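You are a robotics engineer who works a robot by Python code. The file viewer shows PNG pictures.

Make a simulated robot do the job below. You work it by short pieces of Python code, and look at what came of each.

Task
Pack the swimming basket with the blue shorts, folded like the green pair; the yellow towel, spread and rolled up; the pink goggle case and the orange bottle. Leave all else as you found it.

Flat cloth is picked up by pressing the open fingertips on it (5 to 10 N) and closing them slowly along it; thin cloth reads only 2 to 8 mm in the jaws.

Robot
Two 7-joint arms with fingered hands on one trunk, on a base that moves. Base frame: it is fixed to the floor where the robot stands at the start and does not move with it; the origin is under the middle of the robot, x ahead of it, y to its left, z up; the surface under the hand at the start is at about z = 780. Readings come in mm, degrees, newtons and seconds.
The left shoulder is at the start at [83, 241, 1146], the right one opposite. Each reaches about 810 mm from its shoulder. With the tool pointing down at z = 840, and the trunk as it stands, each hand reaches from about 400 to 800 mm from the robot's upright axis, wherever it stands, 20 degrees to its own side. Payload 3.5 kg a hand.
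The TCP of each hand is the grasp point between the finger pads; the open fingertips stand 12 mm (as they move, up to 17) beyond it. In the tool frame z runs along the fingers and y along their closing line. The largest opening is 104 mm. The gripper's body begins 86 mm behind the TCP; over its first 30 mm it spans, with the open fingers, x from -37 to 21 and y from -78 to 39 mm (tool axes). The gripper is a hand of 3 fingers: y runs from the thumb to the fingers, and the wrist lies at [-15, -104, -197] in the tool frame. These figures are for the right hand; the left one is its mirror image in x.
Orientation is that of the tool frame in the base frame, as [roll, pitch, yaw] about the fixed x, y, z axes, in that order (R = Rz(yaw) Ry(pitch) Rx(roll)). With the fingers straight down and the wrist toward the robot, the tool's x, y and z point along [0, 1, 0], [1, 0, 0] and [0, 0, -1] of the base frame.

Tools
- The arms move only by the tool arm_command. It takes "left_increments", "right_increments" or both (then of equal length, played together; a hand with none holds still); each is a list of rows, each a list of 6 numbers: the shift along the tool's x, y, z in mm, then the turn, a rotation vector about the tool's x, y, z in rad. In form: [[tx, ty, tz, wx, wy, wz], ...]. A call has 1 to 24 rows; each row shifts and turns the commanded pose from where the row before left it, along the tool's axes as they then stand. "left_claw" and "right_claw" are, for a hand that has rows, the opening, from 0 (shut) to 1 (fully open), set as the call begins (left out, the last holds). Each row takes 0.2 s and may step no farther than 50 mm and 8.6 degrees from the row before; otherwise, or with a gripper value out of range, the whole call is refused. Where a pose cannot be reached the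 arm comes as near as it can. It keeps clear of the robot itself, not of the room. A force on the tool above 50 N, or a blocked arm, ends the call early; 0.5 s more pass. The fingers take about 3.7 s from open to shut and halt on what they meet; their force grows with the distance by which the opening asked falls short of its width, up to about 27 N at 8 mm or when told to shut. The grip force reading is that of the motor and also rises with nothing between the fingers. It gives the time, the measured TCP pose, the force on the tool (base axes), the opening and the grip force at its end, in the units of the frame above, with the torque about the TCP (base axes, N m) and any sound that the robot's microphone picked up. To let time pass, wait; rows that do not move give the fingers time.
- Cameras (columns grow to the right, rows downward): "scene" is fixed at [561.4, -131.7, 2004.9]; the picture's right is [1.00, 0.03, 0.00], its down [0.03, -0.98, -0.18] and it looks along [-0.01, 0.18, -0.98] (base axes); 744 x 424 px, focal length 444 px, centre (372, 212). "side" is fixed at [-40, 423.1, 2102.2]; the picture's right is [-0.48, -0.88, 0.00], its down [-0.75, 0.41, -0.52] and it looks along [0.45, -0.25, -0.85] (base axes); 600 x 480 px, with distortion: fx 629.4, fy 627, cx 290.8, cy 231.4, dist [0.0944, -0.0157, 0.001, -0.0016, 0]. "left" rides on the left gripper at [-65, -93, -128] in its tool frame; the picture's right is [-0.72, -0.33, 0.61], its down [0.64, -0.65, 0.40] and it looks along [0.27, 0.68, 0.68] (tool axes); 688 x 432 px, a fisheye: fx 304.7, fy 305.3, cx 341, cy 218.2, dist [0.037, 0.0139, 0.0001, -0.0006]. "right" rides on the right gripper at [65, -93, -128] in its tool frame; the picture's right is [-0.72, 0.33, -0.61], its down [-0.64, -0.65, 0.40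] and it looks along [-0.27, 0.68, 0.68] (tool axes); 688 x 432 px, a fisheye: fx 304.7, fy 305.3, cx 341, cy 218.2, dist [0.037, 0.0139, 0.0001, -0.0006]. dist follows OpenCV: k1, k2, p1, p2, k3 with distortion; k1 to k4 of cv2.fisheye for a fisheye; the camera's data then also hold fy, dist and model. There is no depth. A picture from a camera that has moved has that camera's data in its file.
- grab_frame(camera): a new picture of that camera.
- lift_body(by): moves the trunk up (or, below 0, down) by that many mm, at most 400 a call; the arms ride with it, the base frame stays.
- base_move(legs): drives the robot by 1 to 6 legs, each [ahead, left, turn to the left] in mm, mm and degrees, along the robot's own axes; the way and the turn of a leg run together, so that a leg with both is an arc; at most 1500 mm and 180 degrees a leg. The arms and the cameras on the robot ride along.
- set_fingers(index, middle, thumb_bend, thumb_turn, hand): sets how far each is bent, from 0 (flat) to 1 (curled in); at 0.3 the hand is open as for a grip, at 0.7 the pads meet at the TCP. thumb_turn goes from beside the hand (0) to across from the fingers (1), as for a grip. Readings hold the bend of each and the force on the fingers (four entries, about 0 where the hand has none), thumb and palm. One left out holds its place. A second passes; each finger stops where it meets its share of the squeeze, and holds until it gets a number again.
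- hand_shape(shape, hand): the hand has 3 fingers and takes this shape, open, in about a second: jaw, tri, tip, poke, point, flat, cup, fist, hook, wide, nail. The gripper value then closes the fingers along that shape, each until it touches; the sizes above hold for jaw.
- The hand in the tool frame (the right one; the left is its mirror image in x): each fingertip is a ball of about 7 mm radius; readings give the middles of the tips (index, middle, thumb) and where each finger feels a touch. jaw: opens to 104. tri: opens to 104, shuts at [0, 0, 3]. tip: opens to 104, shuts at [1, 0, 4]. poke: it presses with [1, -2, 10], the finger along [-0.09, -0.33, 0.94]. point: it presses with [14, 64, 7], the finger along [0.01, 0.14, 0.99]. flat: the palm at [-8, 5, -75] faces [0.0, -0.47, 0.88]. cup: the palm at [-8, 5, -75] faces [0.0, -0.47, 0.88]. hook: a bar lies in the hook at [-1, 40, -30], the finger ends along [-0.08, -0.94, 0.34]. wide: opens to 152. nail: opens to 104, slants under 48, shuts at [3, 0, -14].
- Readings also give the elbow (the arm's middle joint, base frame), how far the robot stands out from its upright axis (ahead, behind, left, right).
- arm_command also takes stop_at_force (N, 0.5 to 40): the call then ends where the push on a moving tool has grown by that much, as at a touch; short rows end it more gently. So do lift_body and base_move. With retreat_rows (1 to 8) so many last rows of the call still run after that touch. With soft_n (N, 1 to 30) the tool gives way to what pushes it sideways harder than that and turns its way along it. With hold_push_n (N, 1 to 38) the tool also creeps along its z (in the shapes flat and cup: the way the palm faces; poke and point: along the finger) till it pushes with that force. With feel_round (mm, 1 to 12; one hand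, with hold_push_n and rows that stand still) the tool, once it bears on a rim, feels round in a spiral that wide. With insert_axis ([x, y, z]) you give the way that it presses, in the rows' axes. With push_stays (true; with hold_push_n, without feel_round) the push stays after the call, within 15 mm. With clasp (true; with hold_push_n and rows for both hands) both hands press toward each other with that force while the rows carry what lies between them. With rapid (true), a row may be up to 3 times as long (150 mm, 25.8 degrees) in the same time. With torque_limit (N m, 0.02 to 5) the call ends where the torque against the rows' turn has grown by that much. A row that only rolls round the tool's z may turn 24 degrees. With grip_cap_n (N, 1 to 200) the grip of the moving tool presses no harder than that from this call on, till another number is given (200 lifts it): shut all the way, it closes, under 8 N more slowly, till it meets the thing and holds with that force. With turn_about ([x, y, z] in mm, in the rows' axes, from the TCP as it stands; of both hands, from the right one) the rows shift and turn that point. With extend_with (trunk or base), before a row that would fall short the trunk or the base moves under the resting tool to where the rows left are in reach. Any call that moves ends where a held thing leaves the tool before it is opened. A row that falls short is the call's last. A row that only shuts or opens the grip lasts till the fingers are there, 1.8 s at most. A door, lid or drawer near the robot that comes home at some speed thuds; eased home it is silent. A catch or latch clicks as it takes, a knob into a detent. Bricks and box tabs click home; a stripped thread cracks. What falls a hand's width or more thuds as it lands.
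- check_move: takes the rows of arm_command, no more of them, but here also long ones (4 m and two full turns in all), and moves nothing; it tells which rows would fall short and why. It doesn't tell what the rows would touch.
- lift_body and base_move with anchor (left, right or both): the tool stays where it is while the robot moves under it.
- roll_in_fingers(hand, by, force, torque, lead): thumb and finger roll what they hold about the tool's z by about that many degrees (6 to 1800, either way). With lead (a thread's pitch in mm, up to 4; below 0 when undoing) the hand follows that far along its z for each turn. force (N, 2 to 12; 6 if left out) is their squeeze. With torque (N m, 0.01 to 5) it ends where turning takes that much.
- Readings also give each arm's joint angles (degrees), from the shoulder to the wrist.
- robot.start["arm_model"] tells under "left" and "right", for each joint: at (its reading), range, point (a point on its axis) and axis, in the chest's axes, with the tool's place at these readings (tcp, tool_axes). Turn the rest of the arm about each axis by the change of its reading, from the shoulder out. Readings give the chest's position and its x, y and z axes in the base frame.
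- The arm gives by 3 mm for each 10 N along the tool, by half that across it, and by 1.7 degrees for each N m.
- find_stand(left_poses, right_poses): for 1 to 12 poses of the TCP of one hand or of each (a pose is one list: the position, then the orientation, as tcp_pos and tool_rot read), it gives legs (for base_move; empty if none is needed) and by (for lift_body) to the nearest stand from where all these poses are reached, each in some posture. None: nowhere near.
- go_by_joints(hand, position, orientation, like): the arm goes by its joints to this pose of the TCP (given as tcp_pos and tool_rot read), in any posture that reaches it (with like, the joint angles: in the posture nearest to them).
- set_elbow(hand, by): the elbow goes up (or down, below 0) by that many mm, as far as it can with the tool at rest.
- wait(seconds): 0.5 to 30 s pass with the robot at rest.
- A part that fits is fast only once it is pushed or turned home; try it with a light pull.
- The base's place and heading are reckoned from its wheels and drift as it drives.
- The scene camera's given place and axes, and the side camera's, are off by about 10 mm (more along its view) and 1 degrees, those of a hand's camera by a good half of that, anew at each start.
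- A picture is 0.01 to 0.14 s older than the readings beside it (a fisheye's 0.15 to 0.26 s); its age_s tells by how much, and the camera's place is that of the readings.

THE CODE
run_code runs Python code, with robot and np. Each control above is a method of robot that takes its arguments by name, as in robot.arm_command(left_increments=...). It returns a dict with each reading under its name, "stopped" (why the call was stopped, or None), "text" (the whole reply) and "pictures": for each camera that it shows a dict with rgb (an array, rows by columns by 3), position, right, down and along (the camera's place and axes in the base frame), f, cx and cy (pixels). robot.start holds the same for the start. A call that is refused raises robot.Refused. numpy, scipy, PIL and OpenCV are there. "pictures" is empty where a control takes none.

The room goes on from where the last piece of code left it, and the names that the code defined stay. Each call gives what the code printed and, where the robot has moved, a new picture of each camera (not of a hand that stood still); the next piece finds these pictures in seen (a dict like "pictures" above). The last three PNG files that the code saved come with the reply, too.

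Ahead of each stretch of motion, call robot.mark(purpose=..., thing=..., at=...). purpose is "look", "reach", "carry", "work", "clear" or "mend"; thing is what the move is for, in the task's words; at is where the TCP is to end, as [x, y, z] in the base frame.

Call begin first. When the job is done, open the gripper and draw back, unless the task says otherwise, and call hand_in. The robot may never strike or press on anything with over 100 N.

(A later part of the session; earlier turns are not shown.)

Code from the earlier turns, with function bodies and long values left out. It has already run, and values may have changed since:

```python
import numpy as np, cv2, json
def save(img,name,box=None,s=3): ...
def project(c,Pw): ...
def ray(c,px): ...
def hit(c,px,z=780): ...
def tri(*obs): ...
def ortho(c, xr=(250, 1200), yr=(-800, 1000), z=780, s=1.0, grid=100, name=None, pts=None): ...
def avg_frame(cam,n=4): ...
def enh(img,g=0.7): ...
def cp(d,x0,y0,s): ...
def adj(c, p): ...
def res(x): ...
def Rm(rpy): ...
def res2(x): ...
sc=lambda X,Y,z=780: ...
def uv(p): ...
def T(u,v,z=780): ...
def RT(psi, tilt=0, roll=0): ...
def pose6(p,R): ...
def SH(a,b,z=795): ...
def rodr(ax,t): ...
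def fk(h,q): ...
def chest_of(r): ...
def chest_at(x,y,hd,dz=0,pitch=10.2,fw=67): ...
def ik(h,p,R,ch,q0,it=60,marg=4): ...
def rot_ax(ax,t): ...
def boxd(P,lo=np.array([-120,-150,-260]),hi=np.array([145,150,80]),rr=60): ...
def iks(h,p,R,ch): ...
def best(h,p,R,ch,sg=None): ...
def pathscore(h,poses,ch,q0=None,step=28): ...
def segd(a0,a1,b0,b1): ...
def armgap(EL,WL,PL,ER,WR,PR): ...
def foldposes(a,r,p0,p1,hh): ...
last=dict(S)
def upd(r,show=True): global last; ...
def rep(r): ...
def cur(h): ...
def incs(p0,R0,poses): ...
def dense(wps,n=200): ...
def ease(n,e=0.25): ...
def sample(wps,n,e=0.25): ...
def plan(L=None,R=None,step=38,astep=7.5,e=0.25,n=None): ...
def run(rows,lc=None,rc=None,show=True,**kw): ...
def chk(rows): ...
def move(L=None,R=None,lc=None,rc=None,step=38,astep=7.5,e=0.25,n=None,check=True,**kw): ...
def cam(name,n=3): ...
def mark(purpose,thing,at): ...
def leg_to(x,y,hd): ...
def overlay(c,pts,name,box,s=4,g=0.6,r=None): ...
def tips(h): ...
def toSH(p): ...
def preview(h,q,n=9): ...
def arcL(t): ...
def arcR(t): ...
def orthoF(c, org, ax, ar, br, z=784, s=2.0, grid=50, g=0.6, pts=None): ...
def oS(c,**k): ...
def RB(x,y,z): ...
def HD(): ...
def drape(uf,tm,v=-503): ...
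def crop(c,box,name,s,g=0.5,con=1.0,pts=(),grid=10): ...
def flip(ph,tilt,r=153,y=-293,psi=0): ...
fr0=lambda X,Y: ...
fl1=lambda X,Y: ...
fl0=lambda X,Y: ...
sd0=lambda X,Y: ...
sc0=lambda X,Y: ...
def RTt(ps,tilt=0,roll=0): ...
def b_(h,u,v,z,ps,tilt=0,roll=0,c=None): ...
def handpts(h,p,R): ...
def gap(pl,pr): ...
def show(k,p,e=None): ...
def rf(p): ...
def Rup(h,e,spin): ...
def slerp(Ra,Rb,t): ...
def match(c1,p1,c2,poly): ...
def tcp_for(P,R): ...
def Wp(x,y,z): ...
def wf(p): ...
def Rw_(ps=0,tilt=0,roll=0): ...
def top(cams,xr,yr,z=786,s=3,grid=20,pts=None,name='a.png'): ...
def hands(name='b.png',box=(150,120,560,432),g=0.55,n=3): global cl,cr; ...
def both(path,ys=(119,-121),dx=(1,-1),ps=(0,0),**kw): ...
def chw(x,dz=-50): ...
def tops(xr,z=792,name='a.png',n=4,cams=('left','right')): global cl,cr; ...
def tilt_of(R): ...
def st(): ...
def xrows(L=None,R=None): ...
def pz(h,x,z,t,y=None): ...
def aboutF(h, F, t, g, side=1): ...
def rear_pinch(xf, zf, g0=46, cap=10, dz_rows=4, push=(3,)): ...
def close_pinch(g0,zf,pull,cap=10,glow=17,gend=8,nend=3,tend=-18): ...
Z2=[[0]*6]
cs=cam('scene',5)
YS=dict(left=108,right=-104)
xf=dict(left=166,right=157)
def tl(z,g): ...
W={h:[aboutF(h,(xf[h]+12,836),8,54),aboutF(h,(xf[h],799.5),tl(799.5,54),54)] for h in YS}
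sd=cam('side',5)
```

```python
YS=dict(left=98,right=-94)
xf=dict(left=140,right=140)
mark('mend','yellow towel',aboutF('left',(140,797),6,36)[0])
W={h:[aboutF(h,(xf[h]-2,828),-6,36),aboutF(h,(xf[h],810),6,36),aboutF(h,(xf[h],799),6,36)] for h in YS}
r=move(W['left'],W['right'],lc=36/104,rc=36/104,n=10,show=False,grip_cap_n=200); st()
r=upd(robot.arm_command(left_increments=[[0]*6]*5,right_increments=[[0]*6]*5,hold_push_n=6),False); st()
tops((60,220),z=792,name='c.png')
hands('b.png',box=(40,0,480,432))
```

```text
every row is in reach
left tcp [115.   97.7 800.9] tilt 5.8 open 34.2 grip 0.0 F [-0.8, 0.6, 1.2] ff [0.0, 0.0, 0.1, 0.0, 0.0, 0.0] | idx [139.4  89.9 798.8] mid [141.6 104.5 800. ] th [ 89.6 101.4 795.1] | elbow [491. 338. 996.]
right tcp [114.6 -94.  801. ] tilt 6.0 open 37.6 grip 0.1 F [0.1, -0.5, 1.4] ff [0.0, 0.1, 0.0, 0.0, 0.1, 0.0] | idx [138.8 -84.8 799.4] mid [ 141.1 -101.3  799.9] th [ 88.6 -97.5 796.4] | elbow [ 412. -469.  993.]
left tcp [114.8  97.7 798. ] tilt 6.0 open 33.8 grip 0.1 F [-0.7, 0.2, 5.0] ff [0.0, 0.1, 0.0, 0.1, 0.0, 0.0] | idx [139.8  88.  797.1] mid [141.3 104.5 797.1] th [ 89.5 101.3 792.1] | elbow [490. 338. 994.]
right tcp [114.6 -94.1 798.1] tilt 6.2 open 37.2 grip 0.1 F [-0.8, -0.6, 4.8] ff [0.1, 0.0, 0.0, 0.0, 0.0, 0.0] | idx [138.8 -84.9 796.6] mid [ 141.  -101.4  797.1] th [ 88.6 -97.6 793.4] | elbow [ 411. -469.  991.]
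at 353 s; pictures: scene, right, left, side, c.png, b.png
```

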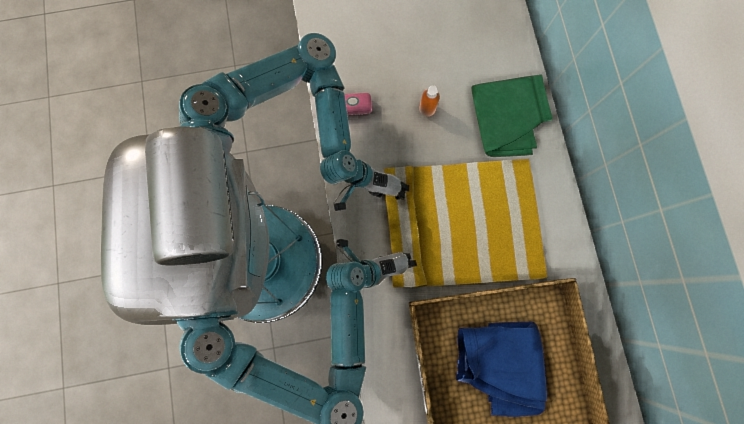

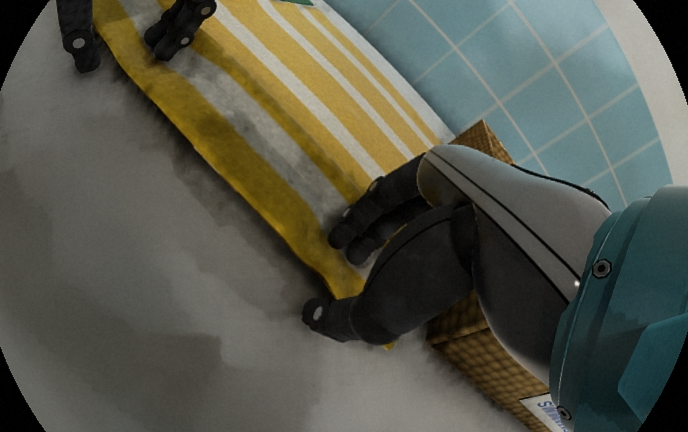

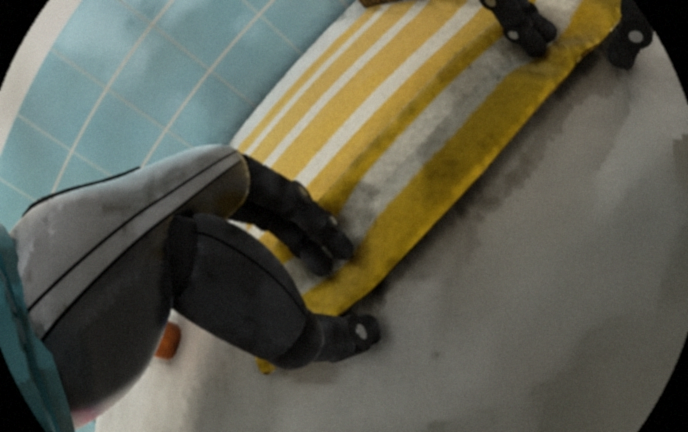

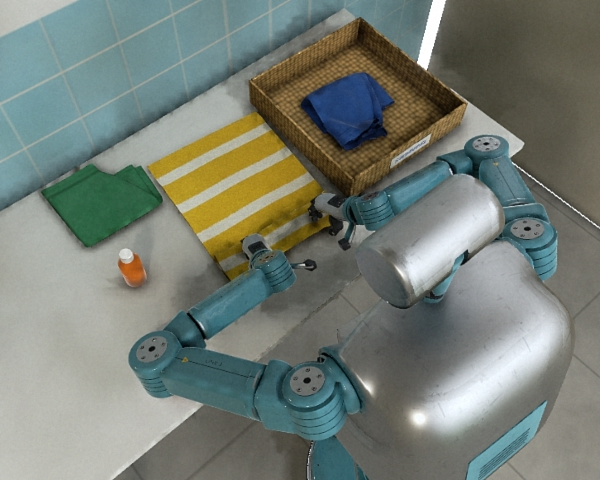

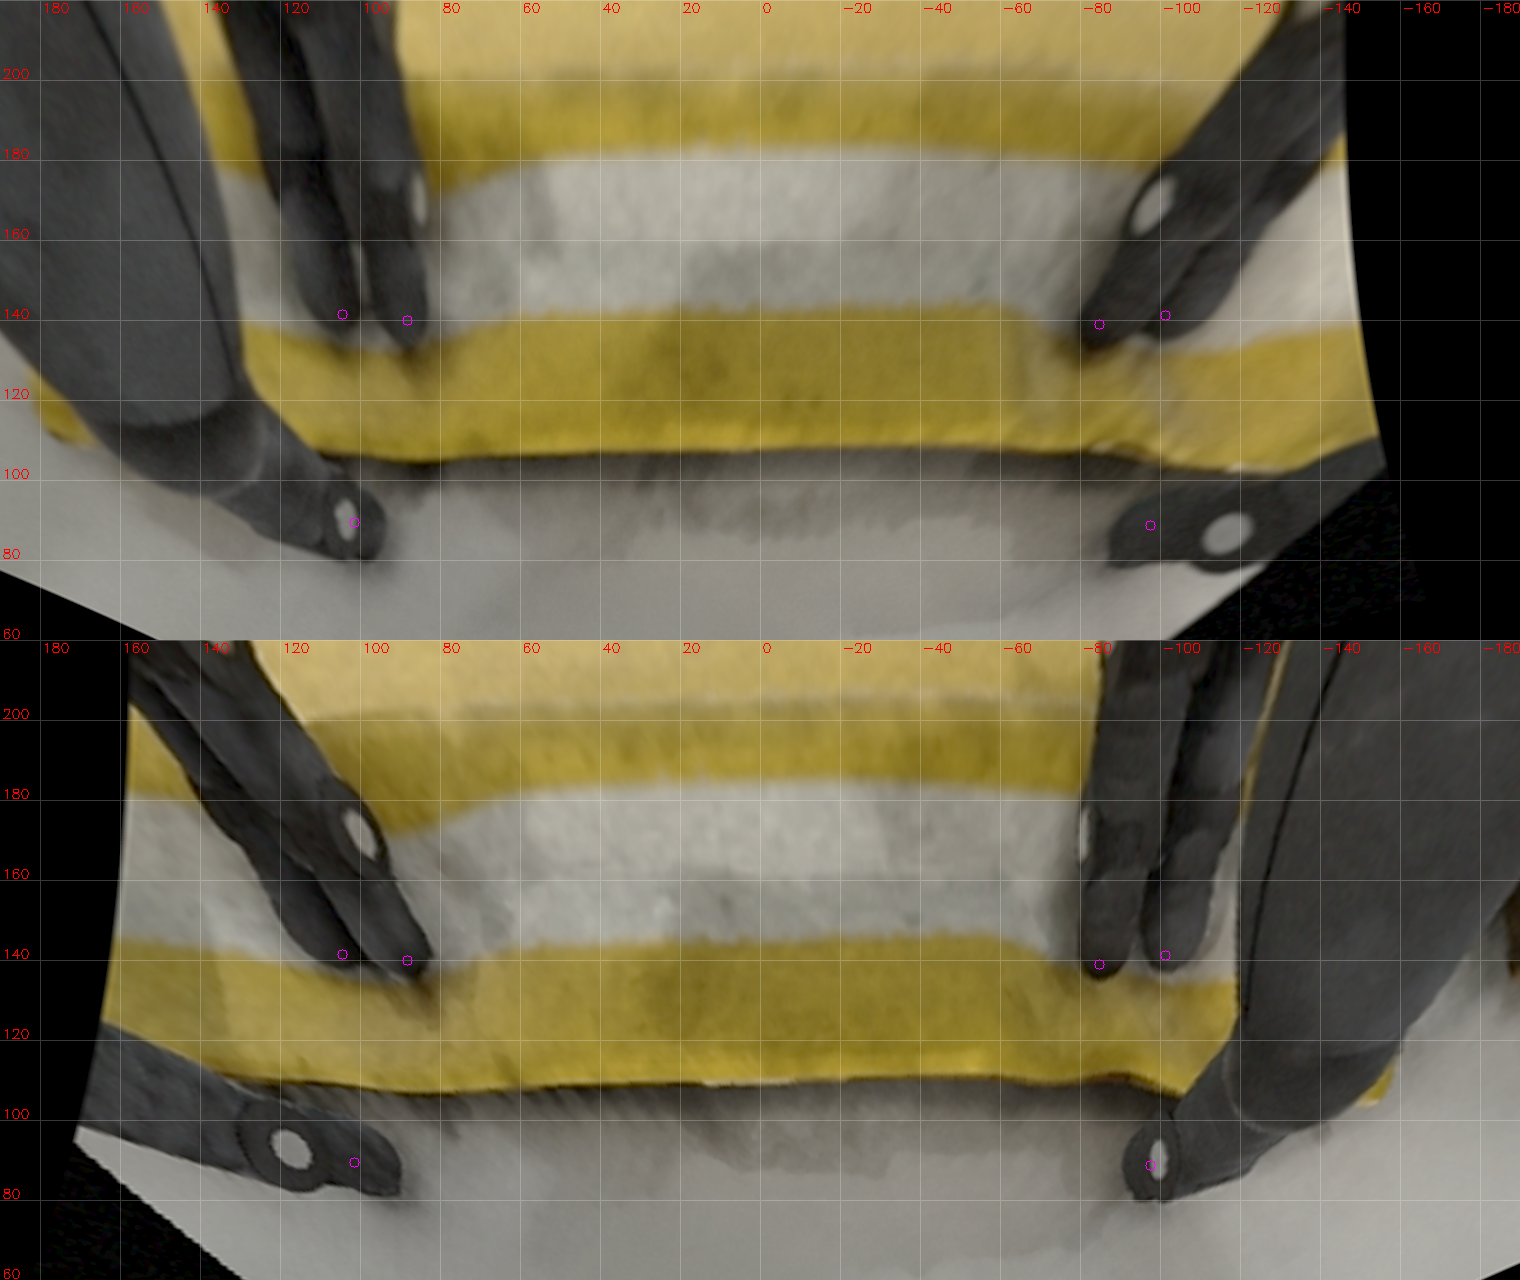

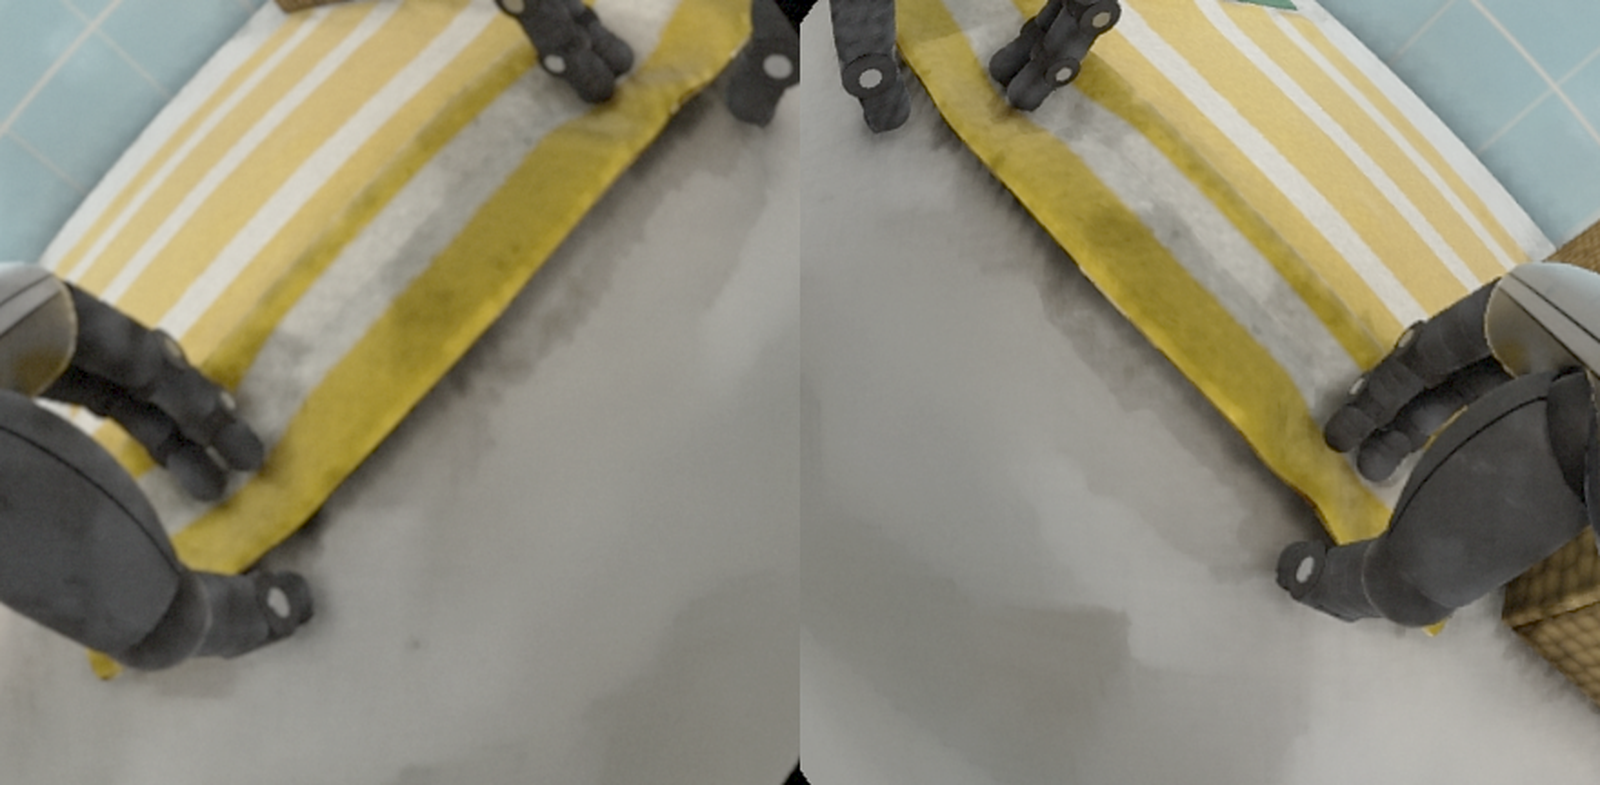

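```python
F={h:wf((tips(h)[0]+tips(h)[1])/2)[[0,2]] for h in YS}
g0=dict(left=33.8,right=37.2)
tt=[9,10.5,11.5,8,1,-7,-15,-20,-22,-22,-22]
W={}
for h in YS:
    W[h]=[aboutF(h,(F[h][0],F[h][1]+0.15*max(0,i-4)),t,max(3,g0[h]-5.6*(i+1))) for i,t in enumerate(tt)]
rows=xrows(W['left'],W['right'])
mark('work','yellow towel',W['left'][-1][0])
if chk(rows): r=run(rows,0,0,show=False); print(r['stopped'])
st()
tops((70,220),z=800,name='c.png')
hands('b.png',box=(40,0,480,432))
```

```text
every row is in reach
None
left tcp [134.   97.6 803.2] tilt -22.1 open 0.0 grip 26.8 F [-0.4, -1.9, 2.1] ff [0.0, 0.0, 0.0, 0.1, 0.1, 0.1] | idx [133.7  91.4 798.9] mid [137.8 109.4 797.8] th [122.9  98.4 803.2] | elbow [ 519.  292. 1022.]
right tcp [133.5 -93.7 803.7] tilt -22.1 open 0.0 grip 26.8 F [0.5, 1.0, 2.2] ff [0.0, 0.0, 0.0, 0.0, 0.1, 0.0] | idx [135.1 -87.  797.3] mid [ 136.3 -103.6  799.3] th [121.5 -95.7 804.1] | elbow [ 449. -431. 1019.]
at 356 s; pictures: scene, right, left, side, c.png, b.png
```

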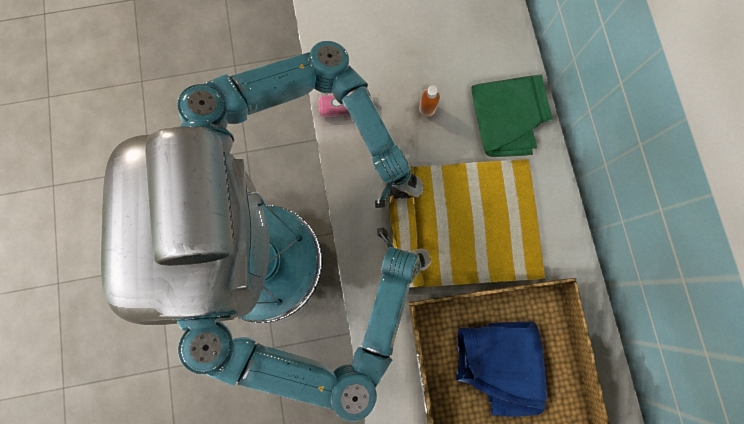

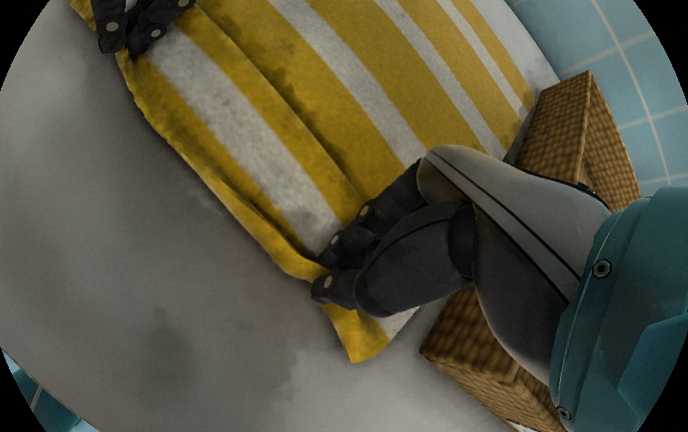

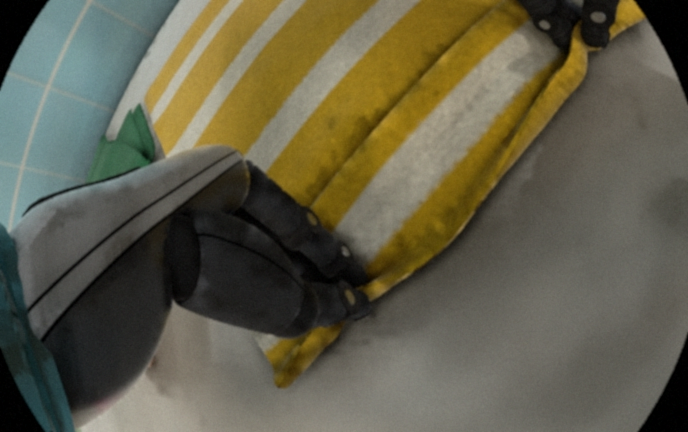

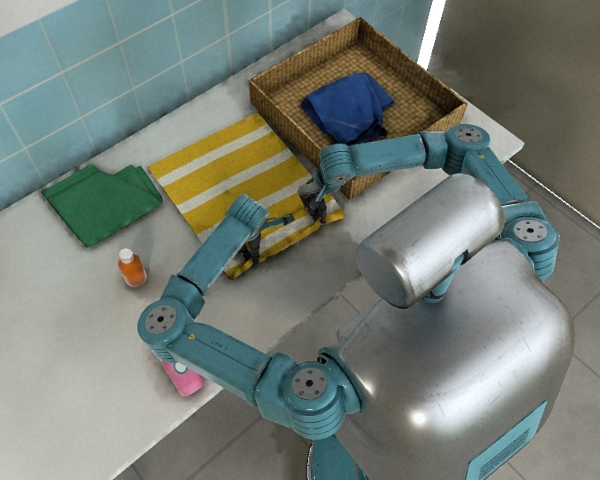

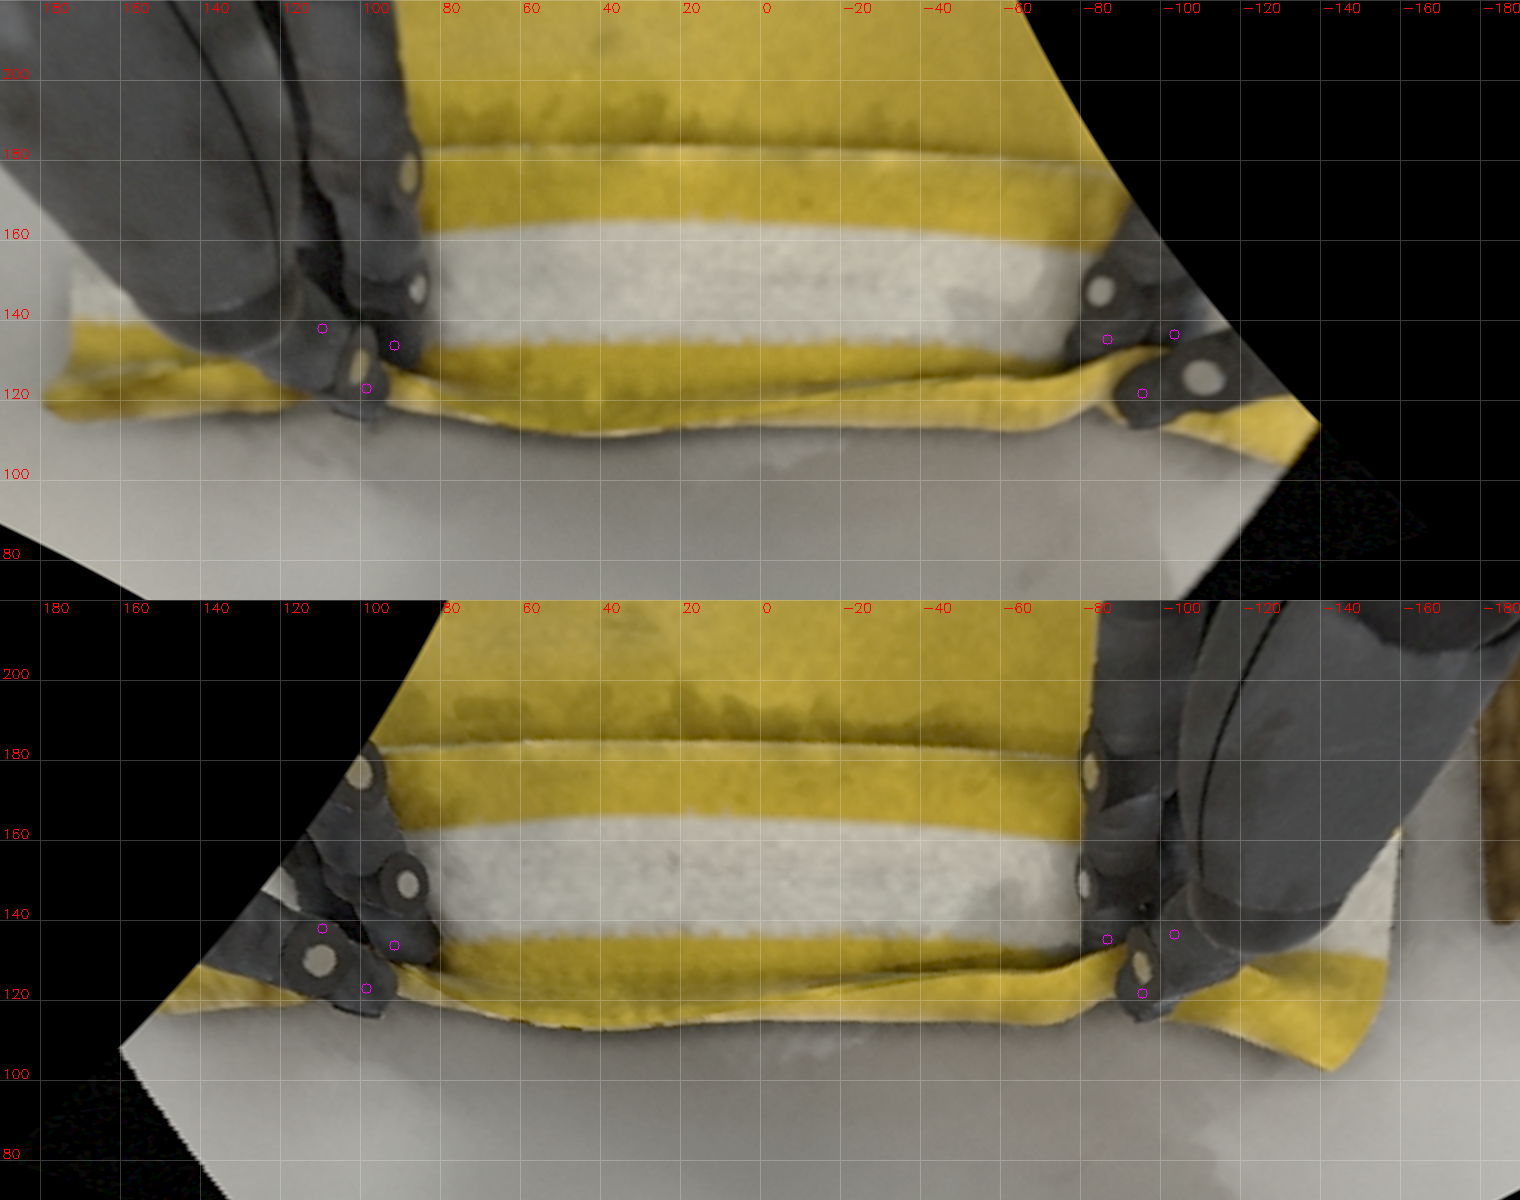

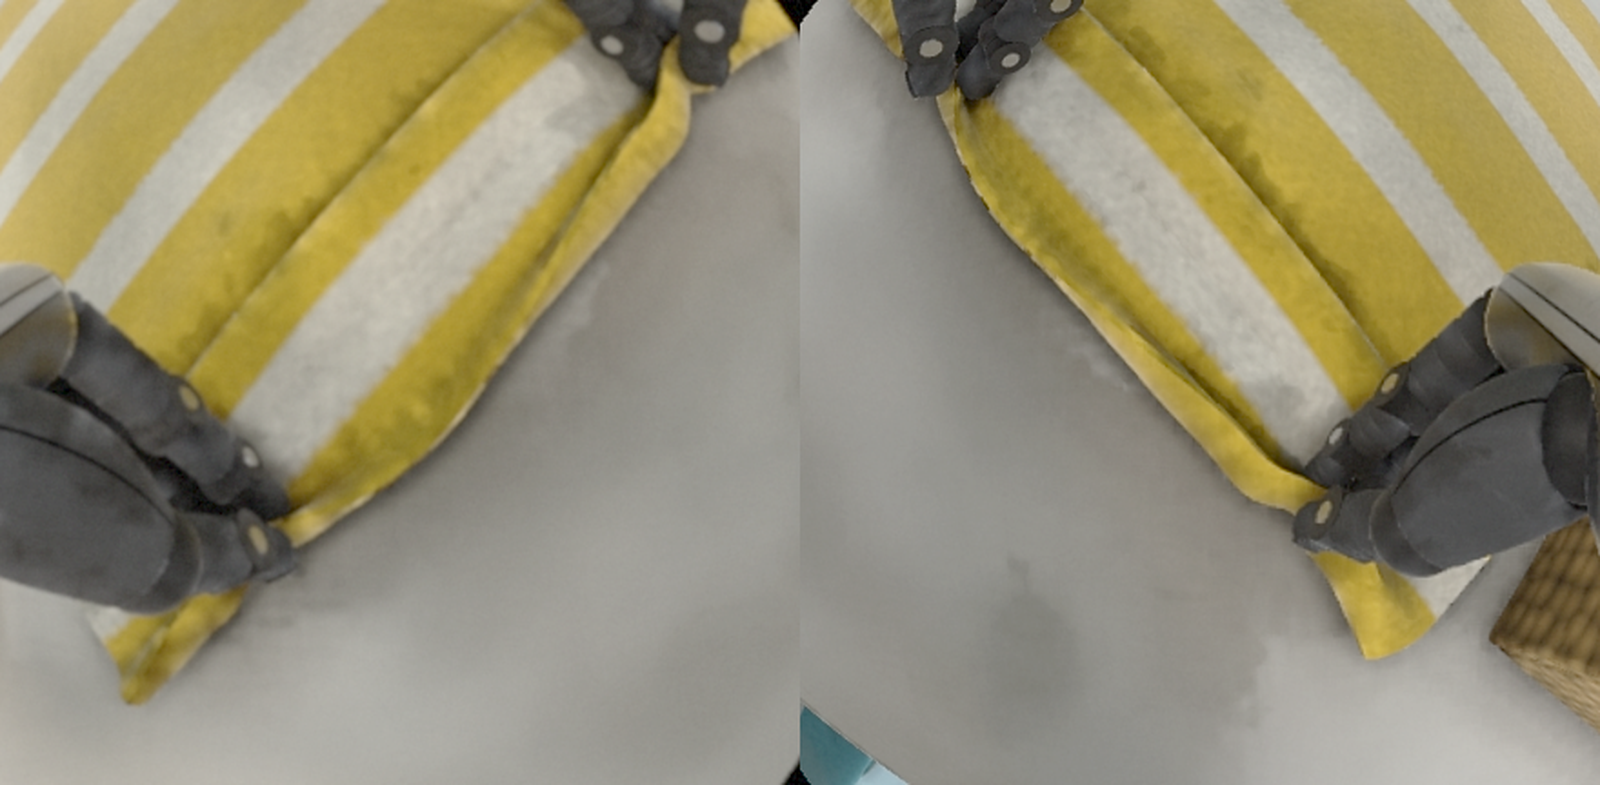

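```python
mark('work','yellow towel',Wp(180,99,812))
r=move([pz('left',120,817,-34,98.3),pz('left',136,826,-45,98.8),pz('left',164,823,-49,98.8),pz('left',178,813,-49,98.8)],[pz('right',120,817,-34,-94.3),pz('right',136,826,-45,-94.8),pz('right',164,823,-49,-94.8),pz('right',178,813,-49,-94.8)],n=12,show=False)
print(r['stopped']);st()
sd=cam('side',5); crop(sd,(190,160,360,290),'a.png',7,g=0.7)
tops((90,240),z=805,name='c.png')
hands('b.png',box=(40,0,480,432))
```

```text
every row is in reach
None
left tcp [178.4  98.4 812.6] tilt -48.9 open 0.0 grip 26.9 F [0.1, -2.2, 1.5] ff [0.0, 0.0, 0.1, 0.1, 0.0, 0.0] | idx [176.4  92.5 805.8] mid [179.6 110.5 806.8] th [170.   98.6 816.4] | elbow [ 539.  167. 1040.]
right tcp [178.2 -94.7 811.9] tilt -49.1 open 0.0 grip 27.2 F [0.7, 0.7, -0.9] ff [0.0, 0.0, 0.1, 0.1, 0.0, 0.0] | idx [175.7 -88.8 806.1] mid [ 178.7 -104.2  806.8] th [168.1 -93.9 816.6] | elbow [ 492. -312. 1039.]
at 359 s; pictures: scene, right, left, side, a.png, c.png, b.png
```

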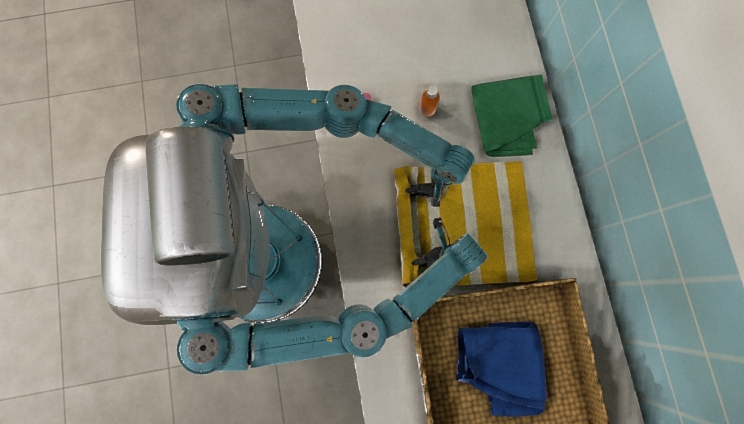

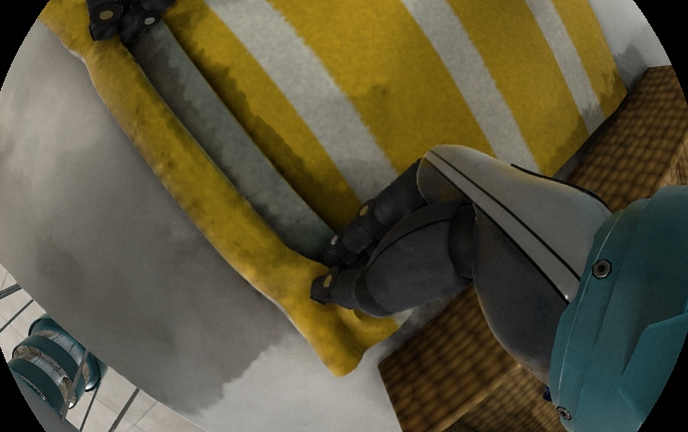

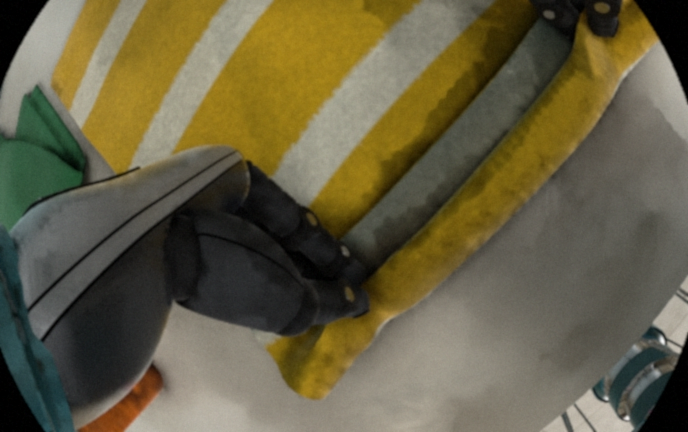

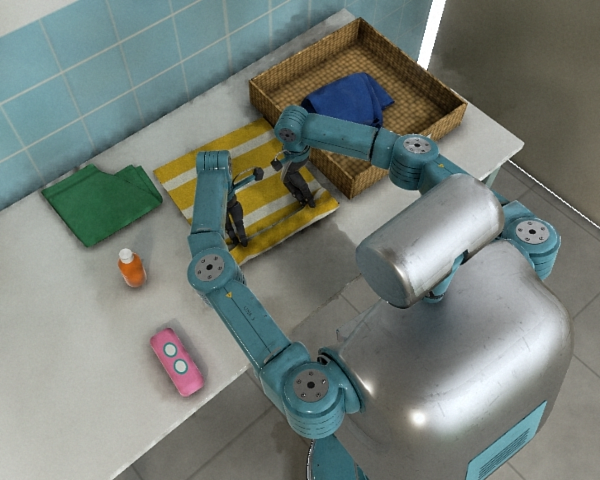

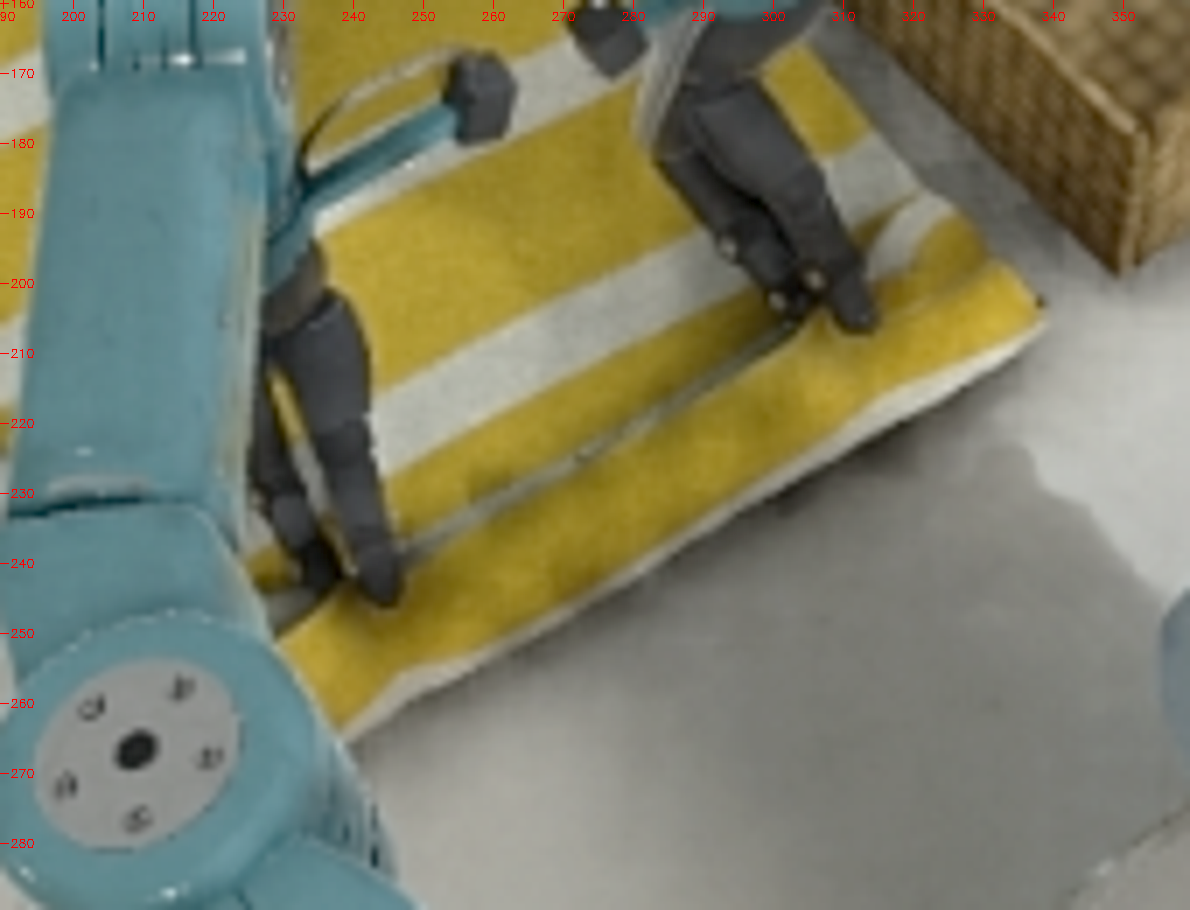

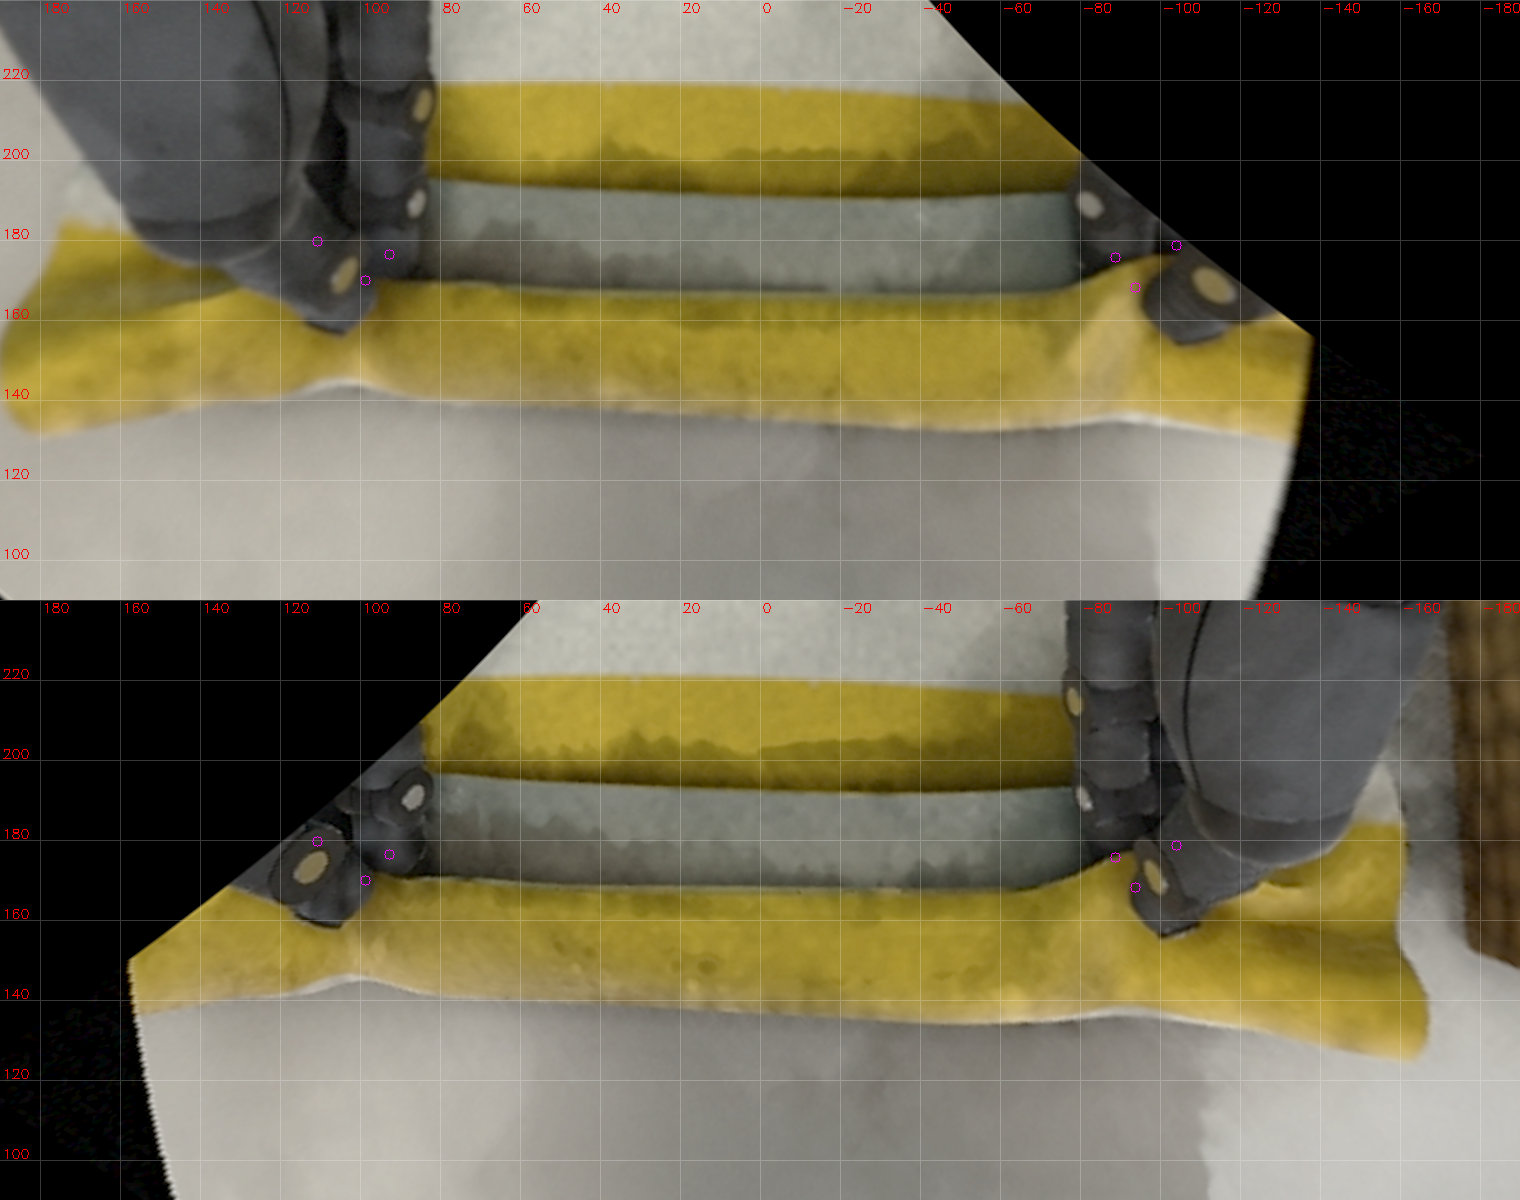

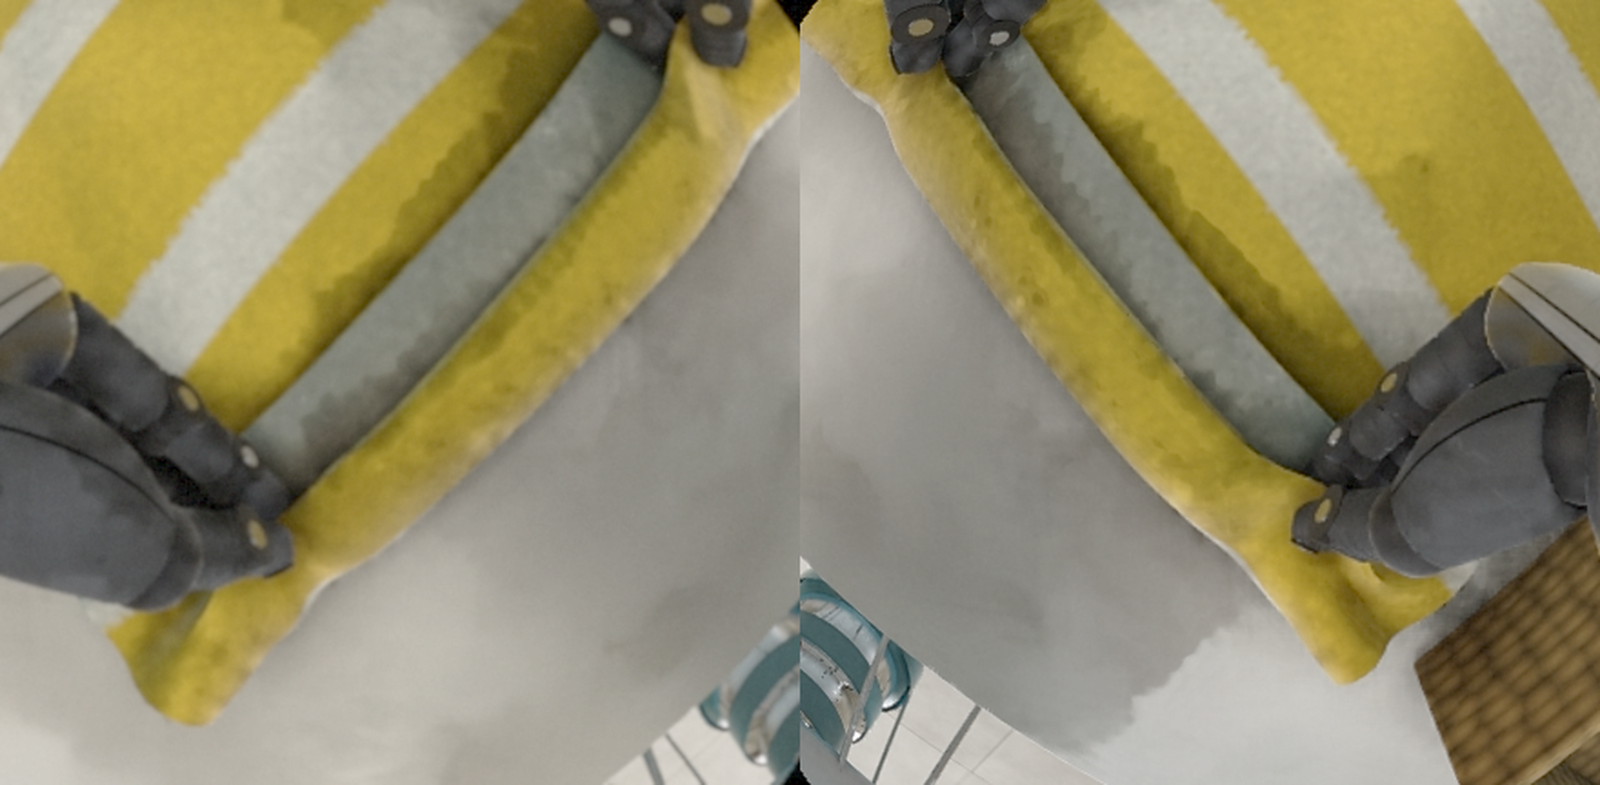

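```python
mark('work','yellow towel',Wp(240,99,808))
r=move([pz('left',200,822,-44,98.5),pz('left',226,820,-38,98.5),pz('left',242,808,-35,98.5)],[pz('right',200,822,-44,-94.7),pz('right',226,820,-38,-94.7),pz('right',240,808,-35,-94.7)],n=8,show=False)
print(r['stopped']);st()
sd=cam('side',5); crop(sd,(170,140,340,270),'a.png',7,g=0.7)
tops((140,290),z=800,name='c.png')
hands('b.png',box=(40,0,480,432))
```

```text
every row is in reach
None
left tcp [241.9  98.6 807.8] tilt -35.2 open 0.0 grip 27.2 F [-0.1, -1.8, 0.5] ff [0.0, 0.0, 0.1, 0.0, 0.0, 0.0] | idx [241.1  91.9 802.4] mid [244.5 110.5 802.1] th [232.8  98.8 809.5] | elbow [ 539.  152. 1049.]
right tcp [240.4 -95.4 807.8] tilt -35.0 open 0.0 grip 27.1 F [-0.3, 1.5, -0.8] ff [0.0, 0.0, 0.0, 0.0, 0.0, 0.0] | idx [240.9 -89.8 799.7] mid [ 241.9 -104.3  802.3] th [229.5 -94.6 809.9] | elbow [ 494. -303. 1047.]
at 361 s; pictures: scene, right, left, side, a.png, c.png, b.png
```

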